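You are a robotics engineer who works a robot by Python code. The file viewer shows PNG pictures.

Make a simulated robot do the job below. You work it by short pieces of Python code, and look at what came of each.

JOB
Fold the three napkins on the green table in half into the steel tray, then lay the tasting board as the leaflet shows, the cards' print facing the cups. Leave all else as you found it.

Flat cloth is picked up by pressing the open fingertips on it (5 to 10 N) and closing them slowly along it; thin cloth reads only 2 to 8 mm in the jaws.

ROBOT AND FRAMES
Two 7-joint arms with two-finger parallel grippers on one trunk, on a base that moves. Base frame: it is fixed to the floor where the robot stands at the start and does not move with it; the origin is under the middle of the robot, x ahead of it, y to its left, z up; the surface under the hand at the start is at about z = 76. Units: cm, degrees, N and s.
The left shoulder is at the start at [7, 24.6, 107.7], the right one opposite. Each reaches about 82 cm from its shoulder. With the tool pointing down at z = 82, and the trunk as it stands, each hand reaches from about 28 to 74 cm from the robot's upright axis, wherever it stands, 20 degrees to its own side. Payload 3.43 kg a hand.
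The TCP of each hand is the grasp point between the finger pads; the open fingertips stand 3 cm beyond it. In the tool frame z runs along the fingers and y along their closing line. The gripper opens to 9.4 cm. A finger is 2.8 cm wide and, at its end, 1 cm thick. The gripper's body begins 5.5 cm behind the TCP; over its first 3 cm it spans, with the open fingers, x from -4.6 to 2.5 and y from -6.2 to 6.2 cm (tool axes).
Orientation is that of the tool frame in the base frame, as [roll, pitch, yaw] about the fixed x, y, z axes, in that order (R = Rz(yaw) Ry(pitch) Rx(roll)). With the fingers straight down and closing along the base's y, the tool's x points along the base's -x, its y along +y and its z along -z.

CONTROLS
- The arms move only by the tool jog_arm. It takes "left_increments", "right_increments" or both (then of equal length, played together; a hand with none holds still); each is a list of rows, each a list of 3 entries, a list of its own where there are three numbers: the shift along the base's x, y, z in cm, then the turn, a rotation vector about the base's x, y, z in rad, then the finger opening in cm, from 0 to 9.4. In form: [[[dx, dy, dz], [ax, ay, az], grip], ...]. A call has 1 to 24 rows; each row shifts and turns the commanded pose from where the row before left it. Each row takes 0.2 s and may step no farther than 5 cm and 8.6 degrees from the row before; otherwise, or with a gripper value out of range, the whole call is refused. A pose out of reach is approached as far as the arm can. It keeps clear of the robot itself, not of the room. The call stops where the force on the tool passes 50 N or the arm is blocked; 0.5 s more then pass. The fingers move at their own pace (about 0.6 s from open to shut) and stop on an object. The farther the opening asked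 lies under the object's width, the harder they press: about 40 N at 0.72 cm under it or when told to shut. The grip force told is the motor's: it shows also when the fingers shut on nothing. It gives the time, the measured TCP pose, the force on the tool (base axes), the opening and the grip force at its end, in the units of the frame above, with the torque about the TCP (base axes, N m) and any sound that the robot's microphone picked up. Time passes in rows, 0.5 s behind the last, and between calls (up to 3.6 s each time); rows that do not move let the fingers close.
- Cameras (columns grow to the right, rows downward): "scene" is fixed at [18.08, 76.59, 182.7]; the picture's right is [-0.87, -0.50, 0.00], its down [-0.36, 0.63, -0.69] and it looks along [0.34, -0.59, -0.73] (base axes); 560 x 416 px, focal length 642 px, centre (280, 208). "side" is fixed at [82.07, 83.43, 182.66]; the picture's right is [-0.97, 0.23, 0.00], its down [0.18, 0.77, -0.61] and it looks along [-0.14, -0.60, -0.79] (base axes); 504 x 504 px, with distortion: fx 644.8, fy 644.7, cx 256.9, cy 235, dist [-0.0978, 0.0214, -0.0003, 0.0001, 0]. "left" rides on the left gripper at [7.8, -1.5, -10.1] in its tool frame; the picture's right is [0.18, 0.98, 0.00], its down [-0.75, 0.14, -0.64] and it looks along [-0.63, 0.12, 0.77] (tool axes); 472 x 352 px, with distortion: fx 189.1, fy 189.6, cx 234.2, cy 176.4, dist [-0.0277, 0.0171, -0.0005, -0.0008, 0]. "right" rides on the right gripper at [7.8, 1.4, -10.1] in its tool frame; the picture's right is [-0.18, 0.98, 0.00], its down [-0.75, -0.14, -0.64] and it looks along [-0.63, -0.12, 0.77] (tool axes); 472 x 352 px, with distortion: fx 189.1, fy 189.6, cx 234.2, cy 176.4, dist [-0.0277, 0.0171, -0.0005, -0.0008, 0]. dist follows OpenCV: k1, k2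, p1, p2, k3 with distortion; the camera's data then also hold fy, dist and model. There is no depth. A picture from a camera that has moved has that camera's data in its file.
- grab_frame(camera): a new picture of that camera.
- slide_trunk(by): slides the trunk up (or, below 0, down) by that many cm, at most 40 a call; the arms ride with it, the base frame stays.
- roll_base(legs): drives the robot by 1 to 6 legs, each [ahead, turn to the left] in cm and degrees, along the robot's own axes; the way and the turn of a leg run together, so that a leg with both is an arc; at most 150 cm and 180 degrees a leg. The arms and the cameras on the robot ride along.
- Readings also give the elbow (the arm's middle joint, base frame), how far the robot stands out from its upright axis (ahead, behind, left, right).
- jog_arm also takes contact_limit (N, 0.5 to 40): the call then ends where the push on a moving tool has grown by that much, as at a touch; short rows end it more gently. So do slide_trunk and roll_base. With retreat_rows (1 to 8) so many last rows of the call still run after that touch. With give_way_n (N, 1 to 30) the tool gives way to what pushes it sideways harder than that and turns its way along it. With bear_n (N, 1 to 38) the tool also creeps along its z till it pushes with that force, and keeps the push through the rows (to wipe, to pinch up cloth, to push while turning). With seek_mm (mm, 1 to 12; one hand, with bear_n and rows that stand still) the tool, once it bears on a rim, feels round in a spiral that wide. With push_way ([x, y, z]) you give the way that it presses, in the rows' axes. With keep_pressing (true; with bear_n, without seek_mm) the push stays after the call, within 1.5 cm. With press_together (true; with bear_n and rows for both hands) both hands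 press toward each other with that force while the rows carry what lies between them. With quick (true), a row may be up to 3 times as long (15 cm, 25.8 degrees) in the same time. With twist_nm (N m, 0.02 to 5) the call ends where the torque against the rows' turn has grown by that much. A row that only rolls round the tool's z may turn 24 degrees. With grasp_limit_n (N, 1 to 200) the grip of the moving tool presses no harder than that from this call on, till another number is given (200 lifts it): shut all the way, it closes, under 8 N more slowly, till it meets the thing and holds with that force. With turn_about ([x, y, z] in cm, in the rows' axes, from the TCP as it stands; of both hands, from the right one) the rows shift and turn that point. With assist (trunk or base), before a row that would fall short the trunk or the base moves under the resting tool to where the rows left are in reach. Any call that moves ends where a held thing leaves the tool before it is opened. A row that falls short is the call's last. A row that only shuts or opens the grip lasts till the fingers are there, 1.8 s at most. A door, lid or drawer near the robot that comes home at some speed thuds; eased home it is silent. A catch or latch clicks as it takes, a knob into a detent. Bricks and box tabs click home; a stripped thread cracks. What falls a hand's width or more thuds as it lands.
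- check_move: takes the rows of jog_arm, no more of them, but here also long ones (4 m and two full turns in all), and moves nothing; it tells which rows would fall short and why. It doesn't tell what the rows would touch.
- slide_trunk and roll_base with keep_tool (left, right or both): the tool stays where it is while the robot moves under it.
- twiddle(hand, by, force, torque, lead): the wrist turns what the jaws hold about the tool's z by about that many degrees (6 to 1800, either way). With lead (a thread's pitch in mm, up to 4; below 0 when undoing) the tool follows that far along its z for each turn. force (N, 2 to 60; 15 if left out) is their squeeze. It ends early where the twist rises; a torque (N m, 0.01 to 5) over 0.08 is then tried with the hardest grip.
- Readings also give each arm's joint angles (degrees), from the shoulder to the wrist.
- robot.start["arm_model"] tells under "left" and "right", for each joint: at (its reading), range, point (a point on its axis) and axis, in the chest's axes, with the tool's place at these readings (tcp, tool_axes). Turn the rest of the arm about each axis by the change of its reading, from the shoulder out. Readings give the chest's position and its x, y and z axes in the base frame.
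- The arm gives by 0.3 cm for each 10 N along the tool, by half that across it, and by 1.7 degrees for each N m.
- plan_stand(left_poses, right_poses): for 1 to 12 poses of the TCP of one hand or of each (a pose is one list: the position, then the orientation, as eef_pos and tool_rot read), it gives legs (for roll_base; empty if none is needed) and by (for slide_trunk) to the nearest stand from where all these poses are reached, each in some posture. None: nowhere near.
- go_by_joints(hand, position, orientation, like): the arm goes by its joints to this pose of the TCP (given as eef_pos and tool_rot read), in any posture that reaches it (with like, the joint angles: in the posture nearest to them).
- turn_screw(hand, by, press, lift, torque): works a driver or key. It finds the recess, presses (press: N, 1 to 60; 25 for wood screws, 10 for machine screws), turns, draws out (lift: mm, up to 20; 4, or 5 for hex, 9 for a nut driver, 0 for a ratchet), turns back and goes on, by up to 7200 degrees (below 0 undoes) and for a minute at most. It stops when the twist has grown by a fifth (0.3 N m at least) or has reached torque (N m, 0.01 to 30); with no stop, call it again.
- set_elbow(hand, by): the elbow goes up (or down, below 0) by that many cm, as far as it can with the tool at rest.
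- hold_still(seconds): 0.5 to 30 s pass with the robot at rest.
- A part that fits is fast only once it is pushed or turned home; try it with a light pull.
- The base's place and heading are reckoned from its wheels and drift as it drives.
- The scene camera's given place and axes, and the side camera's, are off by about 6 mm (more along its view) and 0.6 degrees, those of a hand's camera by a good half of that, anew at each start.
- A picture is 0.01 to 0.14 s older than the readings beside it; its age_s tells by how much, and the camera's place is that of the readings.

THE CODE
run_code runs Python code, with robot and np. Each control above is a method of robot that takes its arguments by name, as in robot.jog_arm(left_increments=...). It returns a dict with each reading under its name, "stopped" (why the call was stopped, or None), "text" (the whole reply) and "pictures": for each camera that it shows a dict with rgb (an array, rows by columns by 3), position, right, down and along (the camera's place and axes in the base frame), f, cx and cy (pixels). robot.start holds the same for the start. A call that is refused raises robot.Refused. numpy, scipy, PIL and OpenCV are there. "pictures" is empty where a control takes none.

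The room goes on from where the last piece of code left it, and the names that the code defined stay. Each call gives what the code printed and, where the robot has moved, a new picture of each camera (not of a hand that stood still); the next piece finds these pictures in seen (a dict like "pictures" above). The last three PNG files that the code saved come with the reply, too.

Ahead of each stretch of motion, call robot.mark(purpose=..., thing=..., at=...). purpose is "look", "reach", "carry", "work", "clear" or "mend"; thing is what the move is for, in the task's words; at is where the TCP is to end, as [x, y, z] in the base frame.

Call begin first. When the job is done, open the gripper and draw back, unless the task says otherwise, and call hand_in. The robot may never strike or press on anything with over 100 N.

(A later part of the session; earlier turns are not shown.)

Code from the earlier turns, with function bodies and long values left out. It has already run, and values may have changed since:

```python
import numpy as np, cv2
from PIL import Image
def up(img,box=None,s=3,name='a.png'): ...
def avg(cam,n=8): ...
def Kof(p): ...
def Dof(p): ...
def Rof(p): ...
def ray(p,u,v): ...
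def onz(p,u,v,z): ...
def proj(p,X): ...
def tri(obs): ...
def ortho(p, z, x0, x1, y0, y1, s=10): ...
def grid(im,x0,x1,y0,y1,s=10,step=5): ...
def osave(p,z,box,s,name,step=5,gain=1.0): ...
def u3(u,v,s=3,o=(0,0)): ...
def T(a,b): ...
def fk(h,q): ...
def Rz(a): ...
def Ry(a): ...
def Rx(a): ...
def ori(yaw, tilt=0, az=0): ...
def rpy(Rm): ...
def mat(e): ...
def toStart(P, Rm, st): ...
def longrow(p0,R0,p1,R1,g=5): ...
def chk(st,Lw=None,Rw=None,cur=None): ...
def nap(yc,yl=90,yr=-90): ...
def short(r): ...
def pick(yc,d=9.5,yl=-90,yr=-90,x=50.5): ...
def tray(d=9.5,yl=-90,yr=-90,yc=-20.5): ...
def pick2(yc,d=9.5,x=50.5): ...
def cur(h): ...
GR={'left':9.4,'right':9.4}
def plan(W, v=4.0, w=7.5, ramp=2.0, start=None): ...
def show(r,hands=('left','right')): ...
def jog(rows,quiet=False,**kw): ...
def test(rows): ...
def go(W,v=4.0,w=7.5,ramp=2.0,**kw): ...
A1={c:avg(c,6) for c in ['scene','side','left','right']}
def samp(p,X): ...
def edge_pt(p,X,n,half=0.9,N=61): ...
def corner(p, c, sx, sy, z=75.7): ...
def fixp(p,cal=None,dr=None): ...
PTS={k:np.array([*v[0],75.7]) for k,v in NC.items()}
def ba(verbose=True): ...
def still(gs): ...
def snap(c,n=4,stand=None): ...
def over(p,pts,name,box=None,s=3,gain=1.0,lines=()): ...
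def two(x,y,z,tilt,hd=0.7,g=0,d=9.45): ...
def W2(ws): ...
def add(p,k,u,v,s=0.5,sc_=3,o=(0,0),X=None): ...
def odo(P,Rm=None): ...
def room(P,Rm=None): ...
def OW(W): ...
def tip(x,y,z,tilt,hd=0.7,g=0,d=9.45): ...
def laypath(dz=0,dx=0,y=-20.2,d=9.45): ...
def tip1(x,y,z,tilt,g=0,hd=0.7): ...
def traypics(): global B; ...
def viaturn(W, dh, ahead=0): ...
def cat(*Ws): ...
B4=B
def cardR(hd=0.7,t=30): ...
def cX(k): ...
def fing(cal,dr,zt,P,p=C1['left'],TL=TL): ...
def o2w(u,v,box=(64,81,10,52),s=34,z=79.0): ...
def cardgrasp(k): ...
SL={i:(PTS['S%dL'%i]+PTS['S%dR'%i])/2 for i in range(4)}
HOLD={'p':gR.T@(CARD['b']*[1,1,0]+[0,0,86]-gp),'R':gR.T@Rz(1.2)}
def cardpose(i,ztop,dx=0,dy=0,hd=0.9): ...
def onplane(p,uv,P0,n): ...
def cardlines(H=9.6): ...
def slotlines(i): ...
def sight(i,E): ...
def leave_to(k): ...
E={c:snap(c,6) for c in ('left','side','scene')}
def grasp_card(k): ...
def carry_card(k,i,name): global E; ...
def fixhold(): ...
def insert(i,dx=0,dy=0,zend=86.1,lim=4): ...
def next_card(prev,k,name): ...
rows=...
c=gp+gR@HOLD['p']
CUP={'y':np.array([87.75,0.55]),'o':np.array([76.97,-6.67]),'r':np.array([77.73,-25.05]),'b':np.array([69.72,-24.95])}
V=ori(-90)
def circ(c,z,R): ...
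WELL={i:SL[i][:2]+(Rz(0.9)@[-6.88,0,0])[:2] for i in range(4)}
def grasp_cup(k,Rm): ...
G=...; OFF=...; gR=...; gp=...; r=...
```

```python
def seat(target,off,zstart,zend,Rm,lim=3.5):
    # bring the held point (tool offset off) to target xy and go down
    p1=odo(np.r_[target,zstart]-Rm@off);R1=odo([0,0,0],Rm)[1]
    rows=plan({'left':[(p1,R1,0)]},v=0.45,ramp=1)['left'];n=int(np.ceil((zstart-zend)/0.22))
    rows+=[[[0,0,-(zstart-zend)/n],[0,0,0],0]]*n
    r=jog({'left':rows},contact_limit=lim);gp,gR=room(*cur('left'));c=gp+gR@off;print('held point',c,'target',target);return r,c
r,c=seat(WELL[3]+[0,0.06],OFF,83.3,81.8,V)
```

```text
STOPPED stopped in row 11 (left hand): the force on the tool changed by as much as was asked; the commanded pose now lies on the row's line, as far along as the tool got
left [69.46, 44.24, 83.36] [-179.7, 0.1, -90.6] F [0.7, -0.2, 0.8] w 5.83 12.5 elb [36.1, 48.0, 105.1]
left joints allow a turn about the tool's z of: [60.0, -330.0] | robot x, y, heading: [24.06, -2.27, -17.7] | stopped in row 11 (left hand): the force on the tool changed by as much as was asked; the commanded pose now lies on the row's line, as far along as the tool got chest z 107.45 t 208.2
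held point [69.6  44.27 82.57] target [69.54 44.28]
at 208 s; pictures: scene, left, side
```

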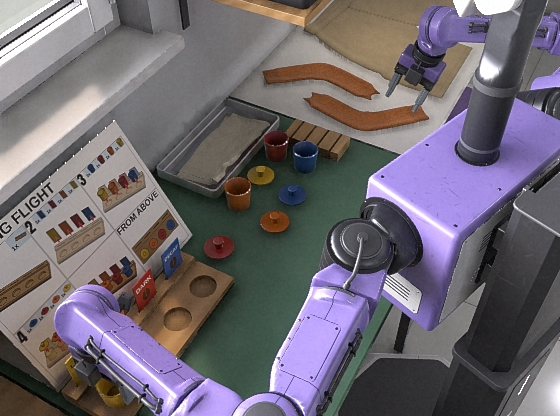

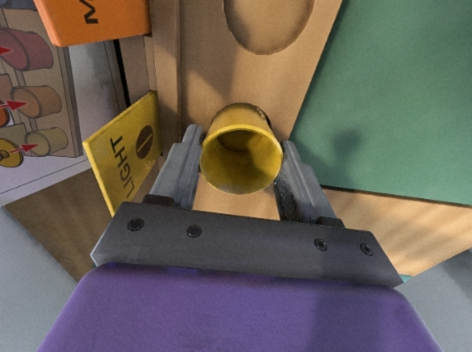

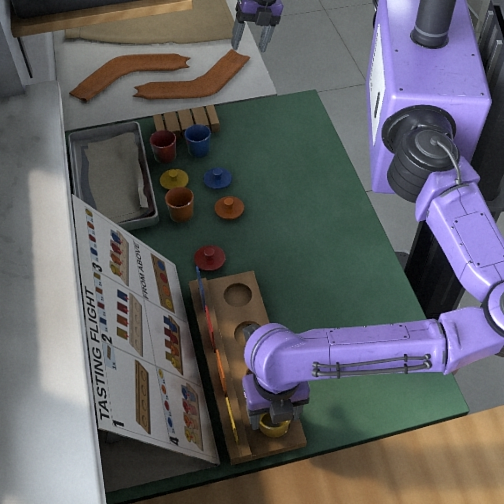

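```python
ims=[]
for p in (fixp(E['left']),fixp(A1['left'])):
    for i in ((2,) if not ims else (0,)):
        u=proj(p,np.r_[WELL[i],77.5])[0].astype(int);box=(max(u[0]-40,0),u[1]-40,max(u[0]-40,0)+80,u[1]+40)
        ims.append(np.vstack([over(p,{},None,box,8,1.3),over(p,{},None,box,8,1.3,[circ(WELL[i],77.95,2.73),circ(WELL[i],77.05,2.73)])]))
Image.fromarray(np.hstack(ims)).save('a.png')
p=snap('left',6);over(fixp(p),{},'b.png',(170,70,310,210),7,1.3)
```

```text
at 208 s; pictures: a.png, b.png
```

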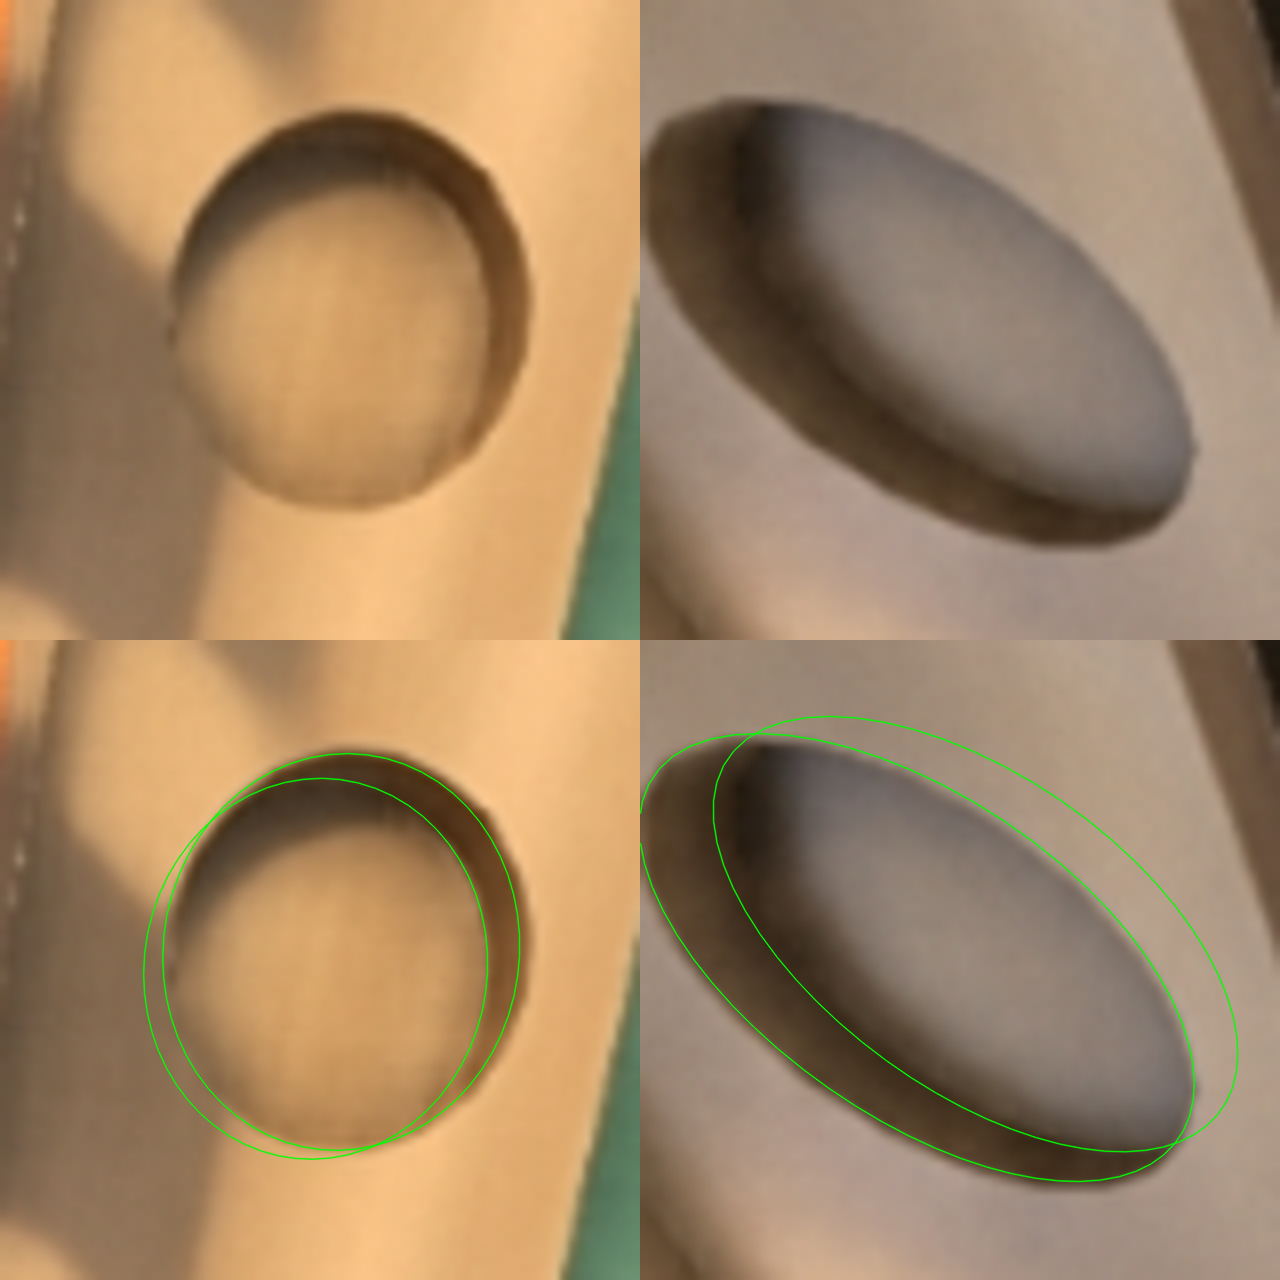

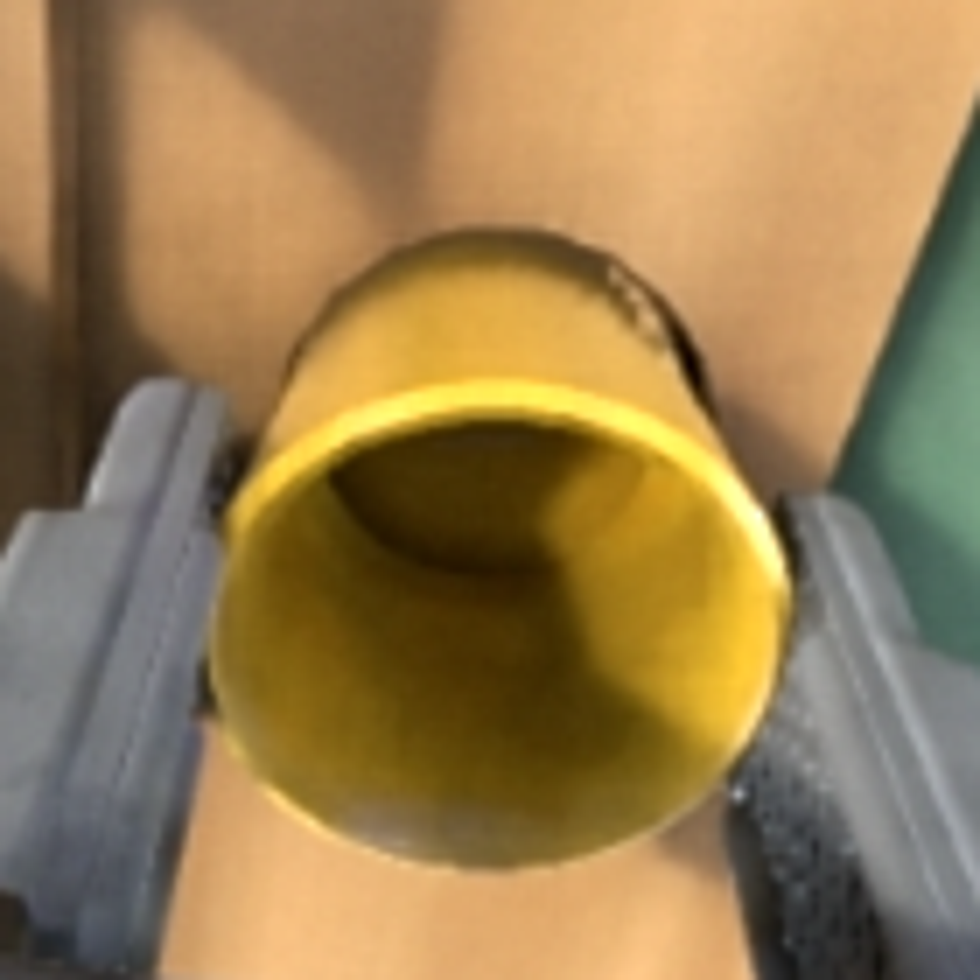

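```python
for i in WELL: WELL[i]=WELL[i]+[-0.08,0.03]
def release_up(name,g=7.2):
    gp,gR=room(*cur('left'));robot.mark(purpose='clear',thing=name,at=list(odo(gp+[0,0,4])))
    jog({'left':still([g])},quiet=True);return gp,gR
gp,gR=release_up('yellow cup')
robot.mark(purpose='reach',thing='orange cup',at=list(odo([*CUP['o'],82.3])))
r=go(OW({'left':[(gp+[0,0,3.6],gR,7.2),(gp+[-0.8,-5,5.2],V,7.2),(np.array([69,12,88.5]),V,7.4),(np.array([75,-3.5,88]),V,7.5),(np.r_[CUP['o'],86],V,7.5)]}),v=4.3,ramp=2)
G=snap('left',6);over(fixp(G),{},'a.png',(60,0,400,230),4,gain=1.5,lines=[circ(CUP['o'],81.55,3)])
```

```text
left [76.59, -6.7, 86.06] [179.7, 0.2, -89.9] F [0.7, 0.3, 0.8] w 7.52 0.0 elb [66.7, 25.0, 109.2]
left joints allow a turn about the tool's z of: [130.0, -270.0] | robot x, y, heading: [24.06, -2.27, -17.7] chest z 107.5 t 212.6
at 213 s; pictures: scene, left, side, a.png
```

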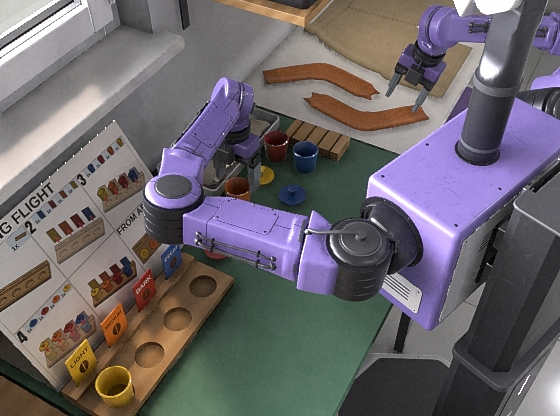

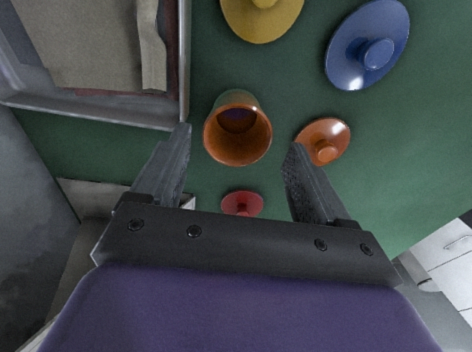

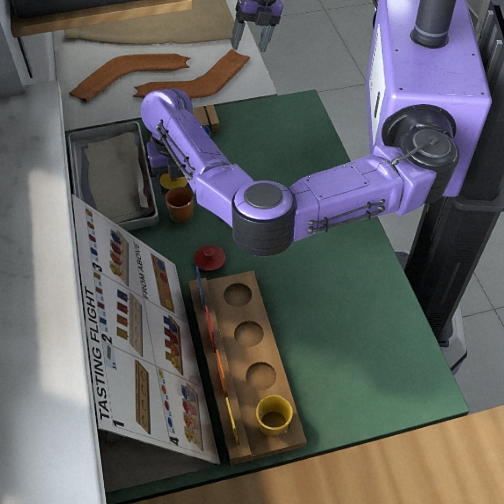

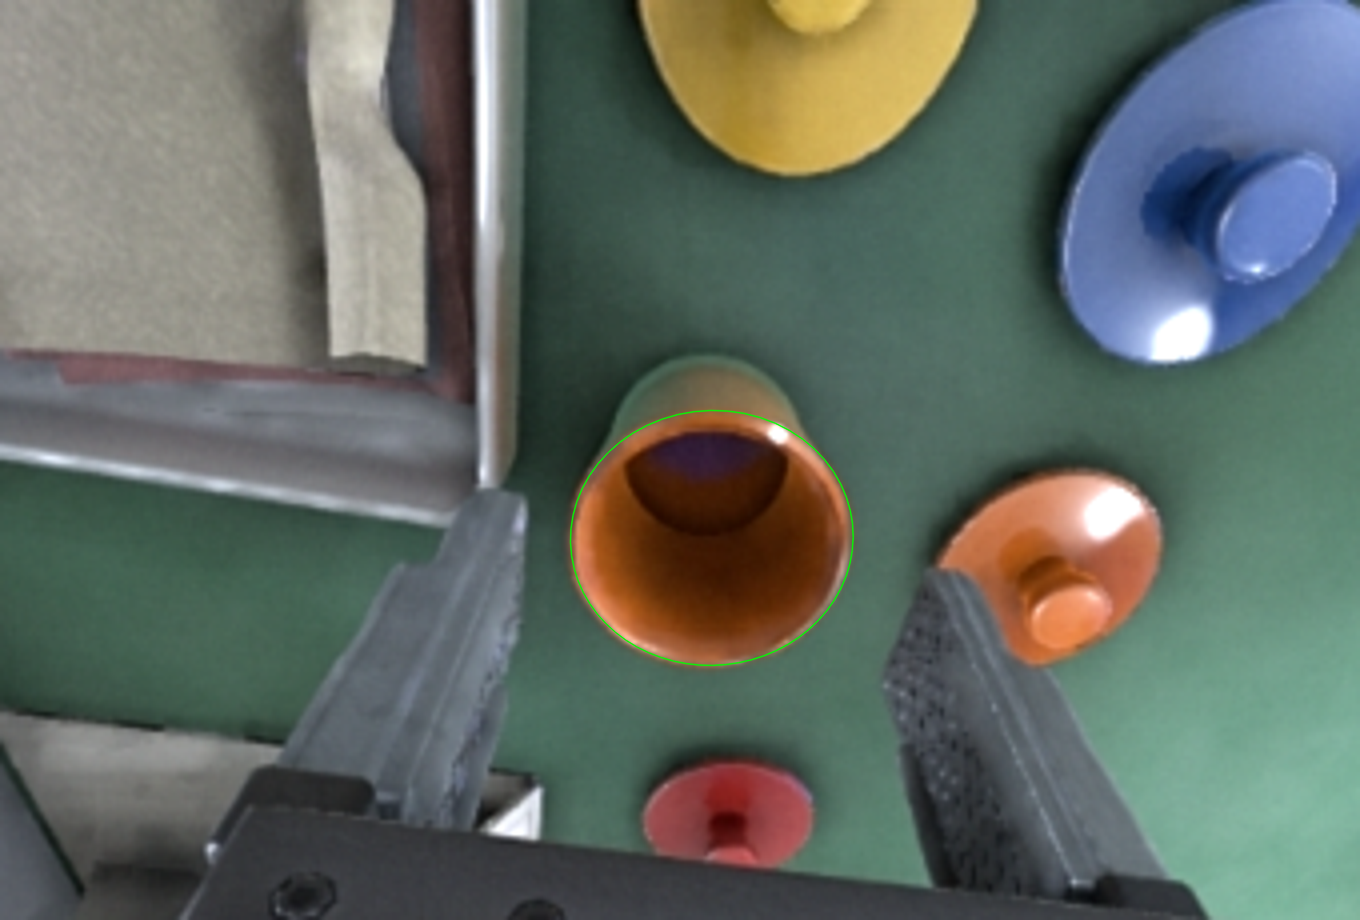

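```python
def cup_off(k):
    gp,gR=room(*cur('left'));o=gR.T@(np.r_[CUP[k],81.55]-gp);o[1]=0;return gp,gR,o
CUP['o']=CUP['o']+[0.03,0.04]
r=grasp_cup('o',V)
assert 5.3<r['left_grip_width']<6.3
gp,gR,OFF=cup_off('o');w=WELL[2]
robot.mark(purpose='carry',thing='orange cup',at=list(odo([*w,83.3])))
r=go(OW({'left':[(gp+[0,0,2.8],gR,0),(np.array([73.5,-2,87.3]),V,0),(np.array([69,9,87.3]),V,0),(np.array([69.2,w[1]-4,86.6]),V,0),(np.r_[w,85.0],V,0)]}),v=3.5,ramp=3)
assert not r['stopped']
r,c=seat(w,OFF,83.3,82.2,V)
```

```text
left [76.81, -6.64, 82.25] [-180.0, -0.3, -90.0] F [-0.2, -0.6, 0.8] w 7.52 0.1 elb [66.71, 24.9, 107.3]
left joints allow a turn about the tool's z of: [130.0, -270.0] | robot x, y, heading: [24.06, -2.27, -17.7] chest z 107.5 t 213.8
left [76.8, -6.68, 82.31] [-180.0, -0.3, -90.0] F [-0.2, 0.0, 0.8] w 5.9 12.2 elb [66.7, 24.9, 107.4]
left joints allow a turn about the tool's z of: [130.0, -270.0] | robot x, y, heading: [24.06, -2.27, -17.7] chest z 107.5 t 215.9
left [69.44, 35.4, 84.96] [179.9, 0.1, -90.6] F [0.0, 0.0, -0.4] w 5.9 11.5 elb [38.4, 48.1, 105.3]
left joints allow a turn about the tool's z of: [80.0, -320.0] | robot x, y, heading: [24.06, -2.27, -17.7] chest z 107.5 t 219.8
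STOPPED stopped in row 9 (left hand): the force on the tool changed by as much as was asked; the commanded pose now lies on the row's line, as far along as the tool got
left [69.47, 35.4, 83.35] [-180.0, 0.1, -90.0] F [0.7, 0.7, 1.3] w 5.9 11.8 elb [38.5, 48.1, 105.1]
left joints allow a turn about the tool's z of: [80.0, -320.0] | robot x, y, heading: [24.06, -2.27, -17.7] | stopped in row 9 (left hand): the force on the tool changed by as much as was asked; the commanded pose now lies on the row's line, as far along as the tool got chest z 107.49 t 222.3
held point [69.63 35.51 82.59] target [69.58 35.44]
at 222 s; pictures: scene, left, side
```

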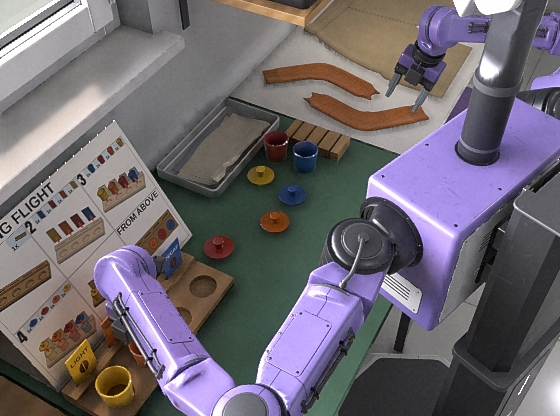

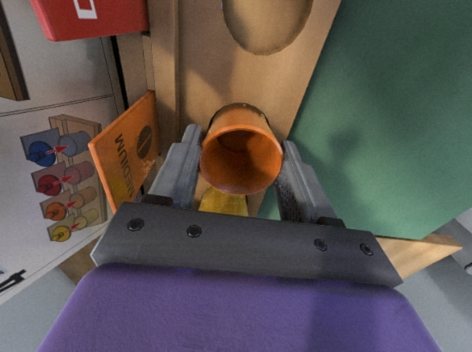

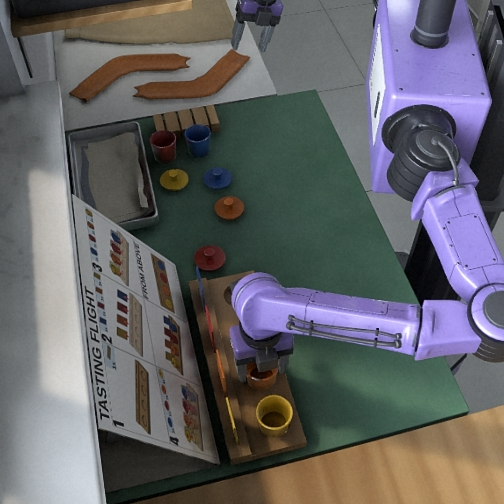

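```python
V2=ori(-45)
gp,gR=release_up('orange cup')
robot.mark(purpose='reach',thing='red cup',at=list(odo([*CUP['r'],82.3])))
r=go(OW({'left':[(gp+[0,0,3.6],gR,7.2),(gp+[-0.8,-5,5.0],V,7.2),(np.array([69,10,88.3]),ori(-80),7.4),(np.array([75.5,-17,87.3]),ori(-52),7.5),(np.r_[CUP['r'],85.8],V2,7.5)]}),v=4.3,ramp=2)
G=snap('left',6);over(fixp(G),{},'a.png',(60,0,400,230),4,gain=1.5,lines=[circ(CUP['r'],81.55,3),circ(CUP['b'],81.55,3)])
```

```text
left [77.29, -25.06, 85.82] [-180.0, 0.2, -45.4] F [-0.2, 1.0, 0.4] w 7.52 0.1 elb [64.0, 5.6, 107.6]
left joints allow a turn about the tool's z of: [170.0, -190.0] | robot x, y, heading: [24.06, -2.27, -17.7] chest z 107.66 t 227.0
at 227 s; pictures: scene, left, side, a.png
```

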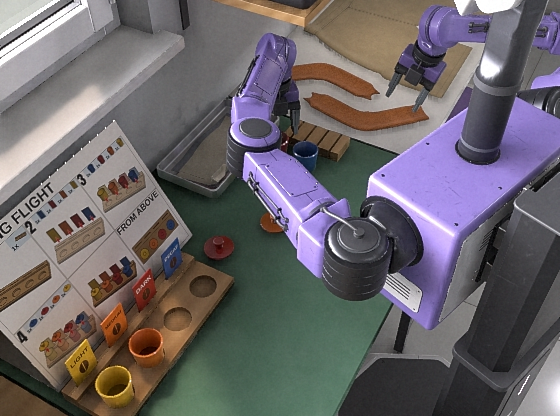

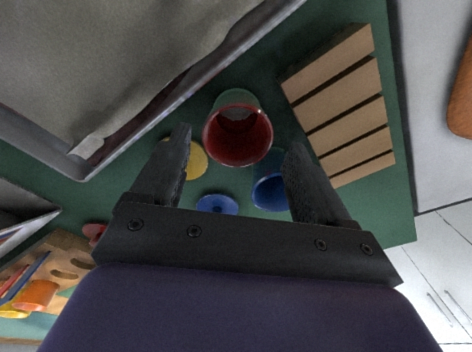

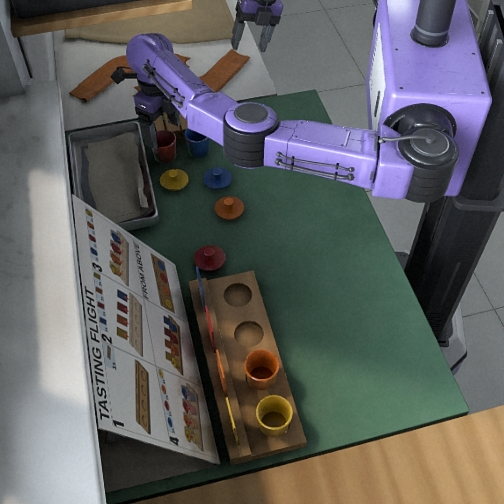

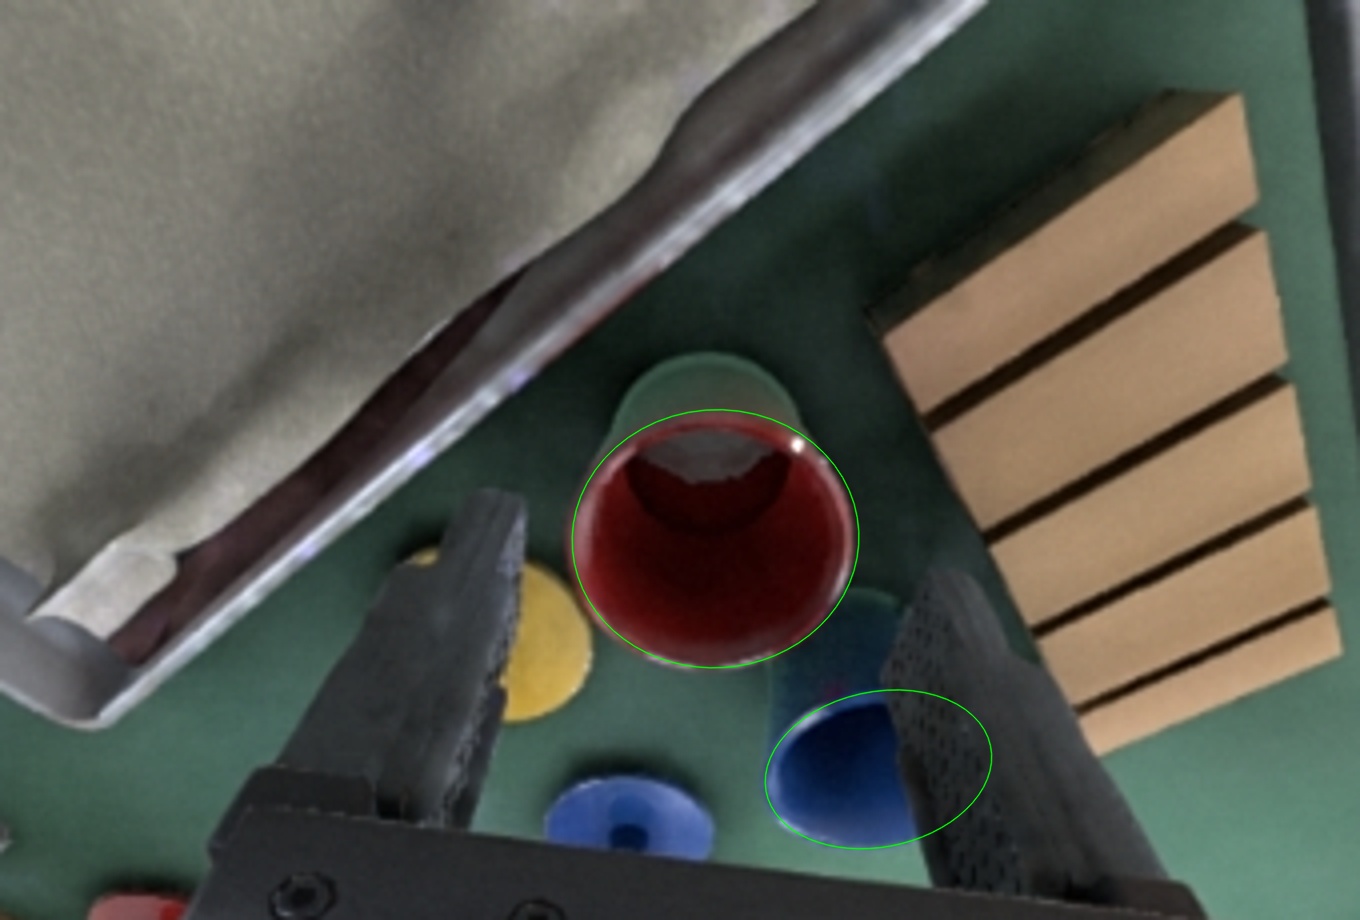

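```python
CUP['r']=CUP['r']+[0.05,0.06]
r=grasp_cup('r',V2)
assert 5.3<r['left_grip_width']<6.3
gp,gR,OFF=cup_off('r');w=WELL[1]
robot.mark(purpose='carry',thing='red cup',at=list(odo([*w,83.3])))
r=go(OW({'left':[(gp+[0,0,3],gR,0),(np.array([77,-20,87.2]),V2,0),(np.array([69.3,5,87.4]),V2,0),(np.array([69.4,w[1]-4,86.6]),V2,0),(np.r_[w,85.0],V2,0)]}),v=3.8,ramp=3)
assert not r['stopped']
r,c=seat(w,OFF,83.3,82.2,V2)
```

```text
left [77.49, -25.0, 82.27] [-179.8, -0.2, -45.0] F [-0.2, 0.5, -0.3] w 7.52 0.1 elb [63.8, 5.4, 105.7]
left joints allow a turn about the tool's z of: [170.0, -180.0] | robot x, y, heading: [24.06, -2.27, -17.7] chest z 107.66 t 228.4
left [77.49, -25.02, 82.32] [-179.7, -0.1, -45.0] F [-0.3, 0.8, 1.0] w 5.9 11.8 elb [63.8, 5.3, 105.8]
left joints allow a turn about the tool's z of: [170.0, -180.0] | robot x, y, heading: [24.06, -2.27, -17.7] chest z 107.66 t 230.5
left [69.51, 26.52, 85.0] [179.9, -0.3, -45.1] F [0.2, -0.3, -0.7] w 5.9 12.0 elb [43.4, 47.7, 106.1]
left joints allow a turn about the tool's z of: [140.0, -210.0] | robot x, y, heading: [24.06, -2.27, -17.7] chest z 107.67 t 234.6
STOPPED stopped in row 9 (left hand): the force on the tool changed by as much as was asked; the commanded pose now lies on the row's line, as far along as the tool got
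left [69.58, 26.58, 83.35] [-179.9, 0.2, -45.0] F [-0.4, 0.7, 1.3] w 5.9 11.9 elb [43.8, 47.6, 106.1]
left joints allow a turn about the tool's z of: [140.0, -210.0] | robot x, y, heading: [24.06, -2.27, -17.7] | stopped in row 9 (left hand): the force on the tool changed by as much as was asked; the commanded pose now lies on the row's line, as far along as the tool got chest z 107.66 t 237.0
held point [69.73 26.69 82.58] target [69.71 26.61]
at 237 s; pictures: scene, left, side
```

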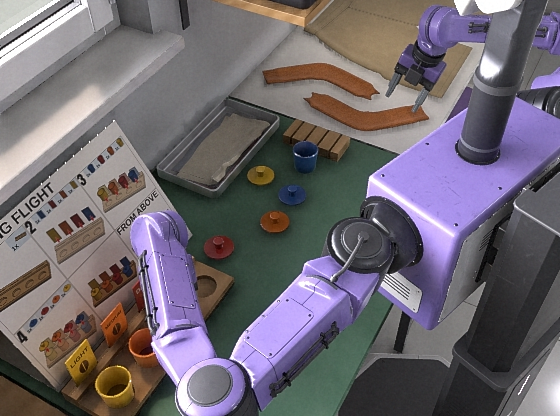

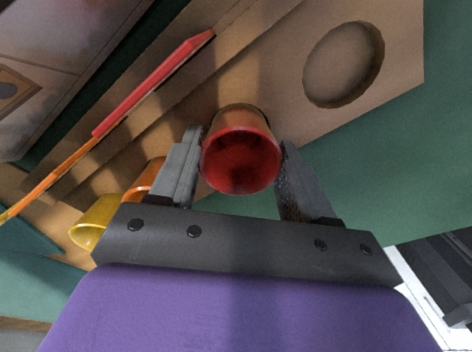

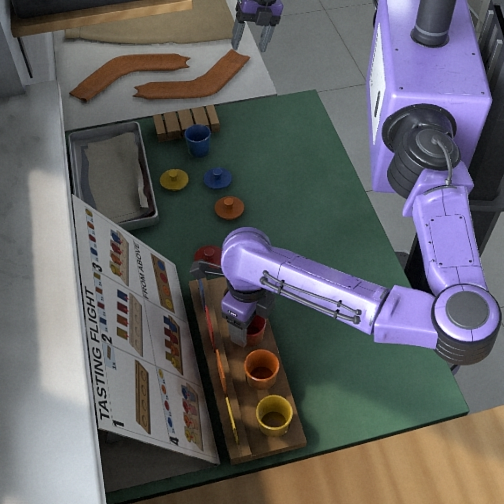

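```python
gp,gR=release_up('red cup')
robot.mark(purpose='reach',thing='blue cup',at=list(odo([*CUP['b'],82.3])))
r=go(OW({'left':[(gp+[0,0,3.6],gR,7.2),(gp+[-0.6,-5,4.8],V2,7.3),(np.array([69.5,-18,87.3]),V2,7.5),(np.r_[CUP['b'],85.8],V2,7.5)]}),v=4.3,ramp=2)
G=snap('left',6);over(fixp(G),{},'a.png',(60,0,400,230),4,gain=1.5,lines=[circ(CUP['b'],81.55,3)])
```

```text
left [69.35, -24.87, 85.83] [179.9, -0.1, -45.5] F [0.1, 0.6, 0.8] w 7.49 0.1 elb [65.3, 8.4, 108.3]
left joints allow a turn about the tool's z of: [180.0, -220.0] | robot x, y, heading: [24.06, -2.27, -17.7] chest z 107.85 t 241.0
at 241 s; pictures: scene, left, side, a.png
```

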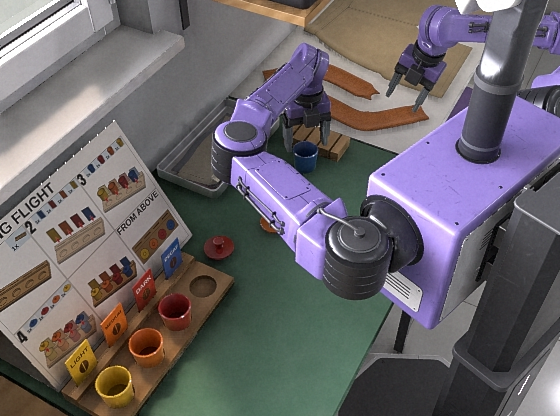

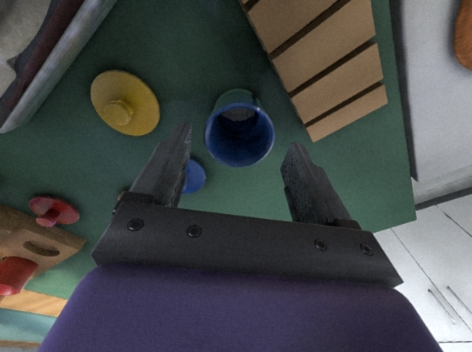

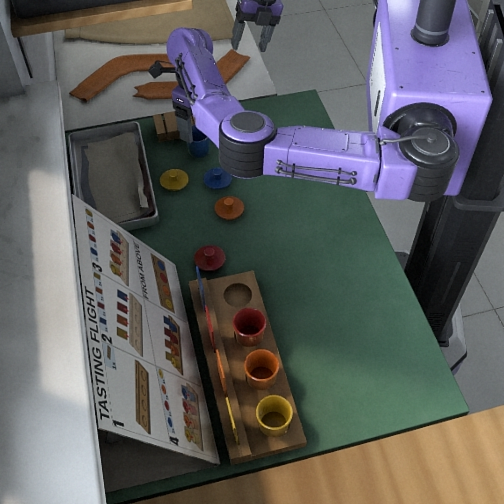

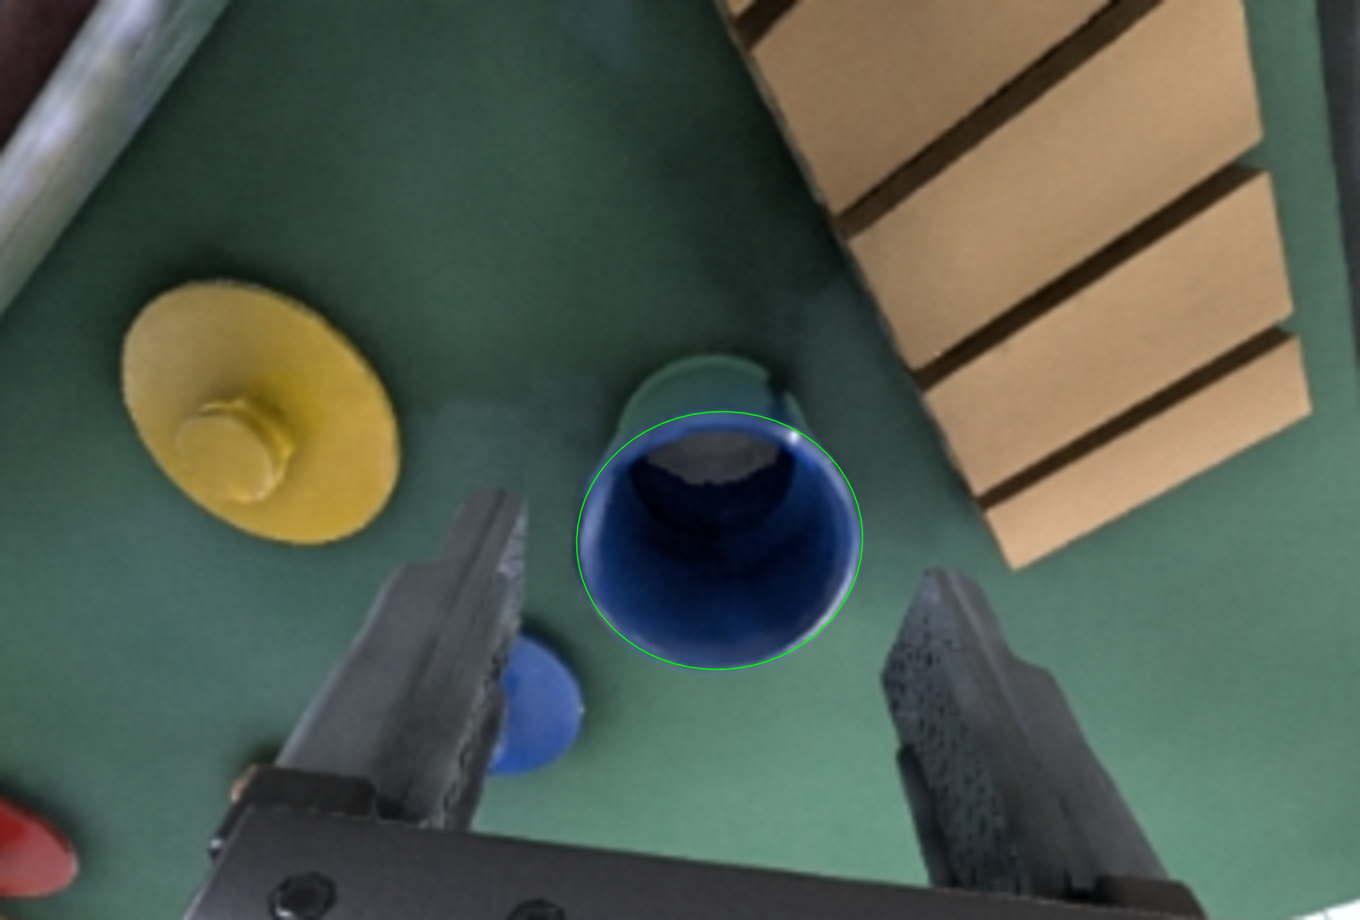

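```python
CUP['b']=CUP['b']+[0.02,0.04]
r=grasp_cup('b',V2)
assert 5.3<r['left_grip_width']<6.3
gp,gR,OFF=cup_off('b');w=WELL[0]
robot.mark(purpose='carry',thing='blue cup',at=list(odo([*w,83.3])))
r=go(OW({'left':[(gp+[0,0,3],gR,0),(np.array([69.7,-20,87.2]),V2,0),(np.array([69.6,w[1]-6,87.1]),V2,0),(np.r_[w,85.0],V2,0)]}),v=3.8,ramp=3)
assert not r['stopped']
r,c=seat(w,OFF,83.3,82.2,V2)
F={c:snap(c,8) for c in ('side','scene')}
up(F['scene']['rgb'],(195,155,315,270),9,'a.png')
over(fixp(B4['left']),{},'b.png',(290,20,472,250),5,1.4)
```

```text
left [69.43, -24.94, 82.3] [179.8, -0.3, -45.0] F [-0.2, -0.3, 1.1] w 7.49 0.1 elb [65.1, 8.11, 106.4]
left joints allow a turn about the tool's z of: [180.0, -210.0] | robot x, y, heading: [24.06, -2.27, -17.7] chest z 107.85 t 242.3
left [69.47, -24.97, 82.35] [179.9, -0.2, -45.0] F [0.1, 0.9, 1.5] w 5.9 11.1 elb [65.1, 8.0, 106.4]
left joints allow a turn about the tool's z of: [180.0, -210.0] | robot x, y, heading: [24.06, -2.27, -17.7] chest z 107.85 t 244.4
left [69.62, 17.78, 84.98] [-180.0, 0.0, -45.1] F [-0.1, -0.2, -0.7] w 5.9 12.1 elb [50.8, 45.4, 107.4]
left joints allow a turn about the tool's z of: [150.0, -180.0] | robot x, y, heading: [24.06, -2.27, -17.7] chest z 107.49 t 248.1
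STOPPED stopped in row 8 (left hand): the force on the tool changed by as much as was asked; the commanded pose now lies on the row's line, as far along as the tool got
left [69.68, 17.63, 83.37] [179.9, 0.1, -45.1] F [-0.2, 0.6, 1.3] w 5.9 11.9 elb [51.1, 45.2, 107.3]
left joints allow a turn about the tool's z of: [150.0, -180.0] | robot x, y, heading: [24.06, -2.27, -17.7] | stopped in row 8 (left hand): the force on the tool changed by as much as was asked; the commanded pose now lies on the row's line, as far along as the tool got chest z 107.49 t 250.3
held point [69.82 17.77 82.57] target [69.84 17.79]
at 250 s; pictures: scene, left, side, a.png, b.png
```

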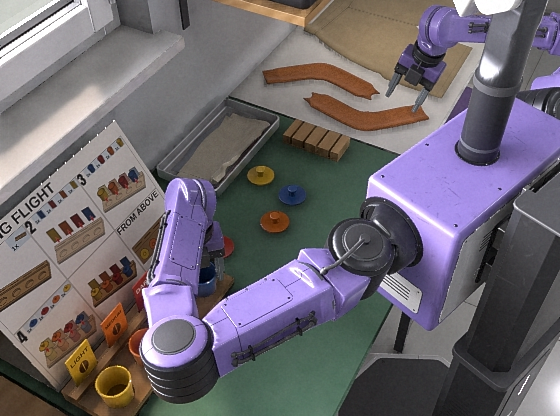

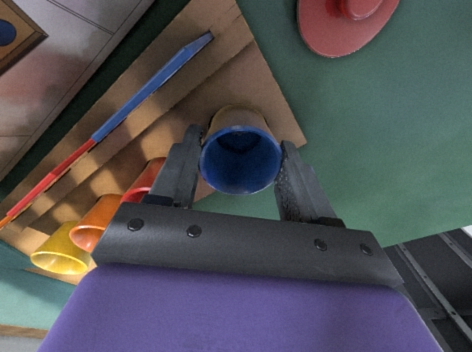

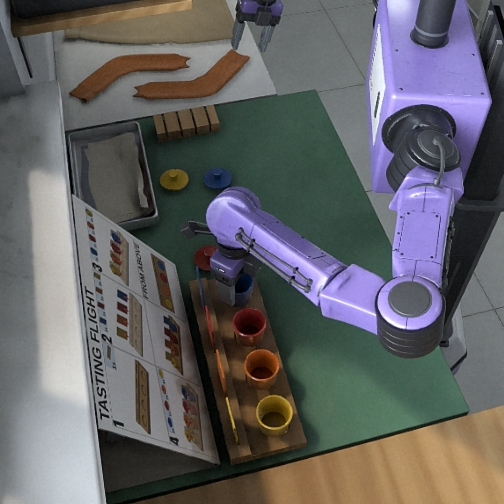

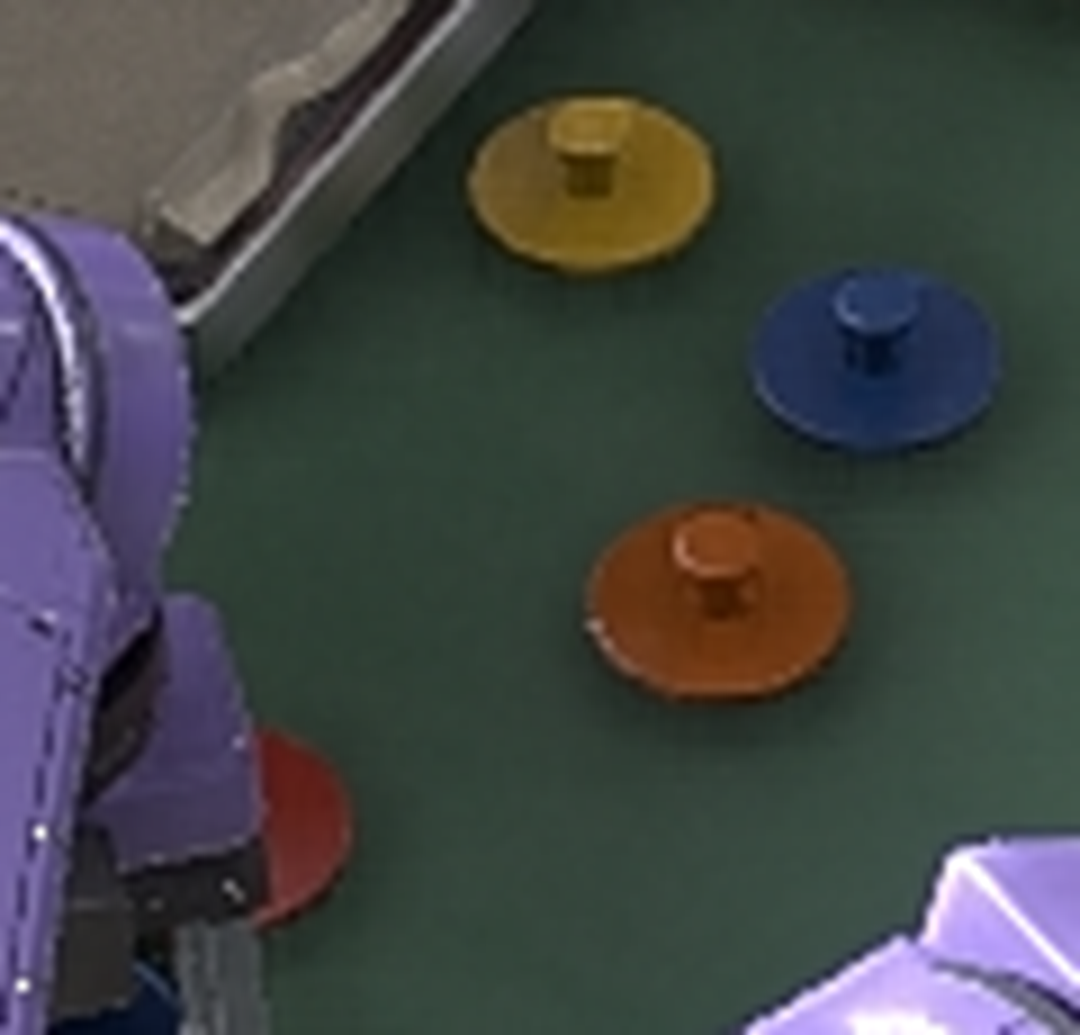

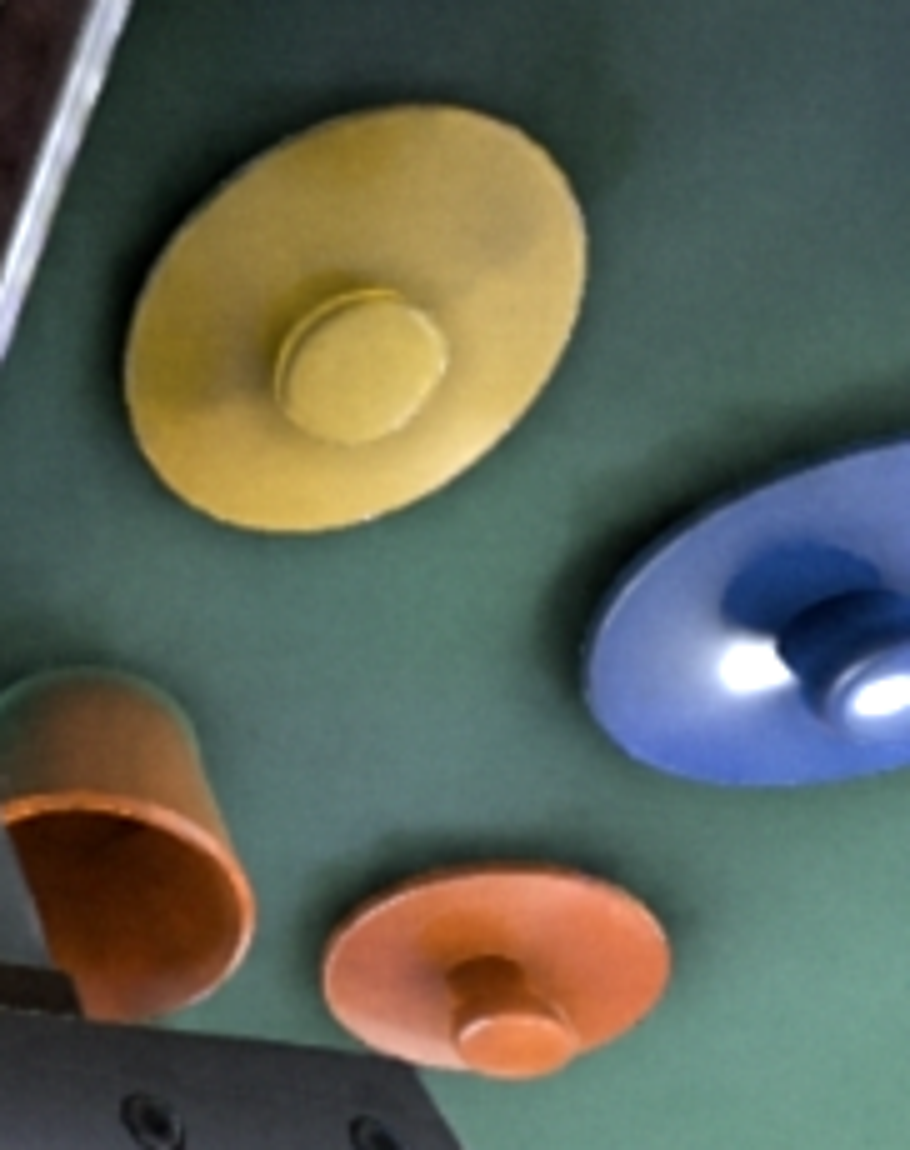

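```python
LID={k:PTS['k'+k][:2].copy() for k in 'yobr'};print(LID)
gp,gR=release_up('blue cup')
robot.mark(purpose='reach',thing='red lid',at=list(odo([*LID['r'],80.7])))
r=go(OW({'left':[(gp+[0,0,3.6],gR,7.2),(np.array([70.4,11.5,87.2]),V2,4.5),(np.r_[LID['r'],84.0],V2,4.0)]}),v=3.5,ramp=2)
def lidlines(c,z=76.05): return [circ(c,z+0.95,3.1),circ(c,z+2.95,1.0)]
G=snap('left',6);over(fixp(G),{},'a.png',(140,20,340,190),6,gain=1.5,lines=lidlines(LID['r']))
over(fixp(B4['left']),{},'b.png',(290,20,472,250),5,1.4,lines=lidlines(LID['y'])+lidlines(LID['o'])+lidlines(LID['b']))
```

```text
{'y': array([ 76.95, -16.21]), 'o': array([66.68, -5.21]), 'b': array([ 67.38, -14.35]), 'r': array([73.36,  6.98])}
left [73.12, 6.94, 84.02] [-179.9, 0.2, -45.3] F [0.4, -0.7, 0.5] w 4.82 0.1 elb [60.8, 37.4, 109.4]
left joints allow a turn about the tool's z of: [170.0, -180.0] | robot x, y, heading: [24.06, -2.27, -17.7] chest z 107.49 t 253.0
at 253 s; pictures: scene, left, side, a.png, b.png
```

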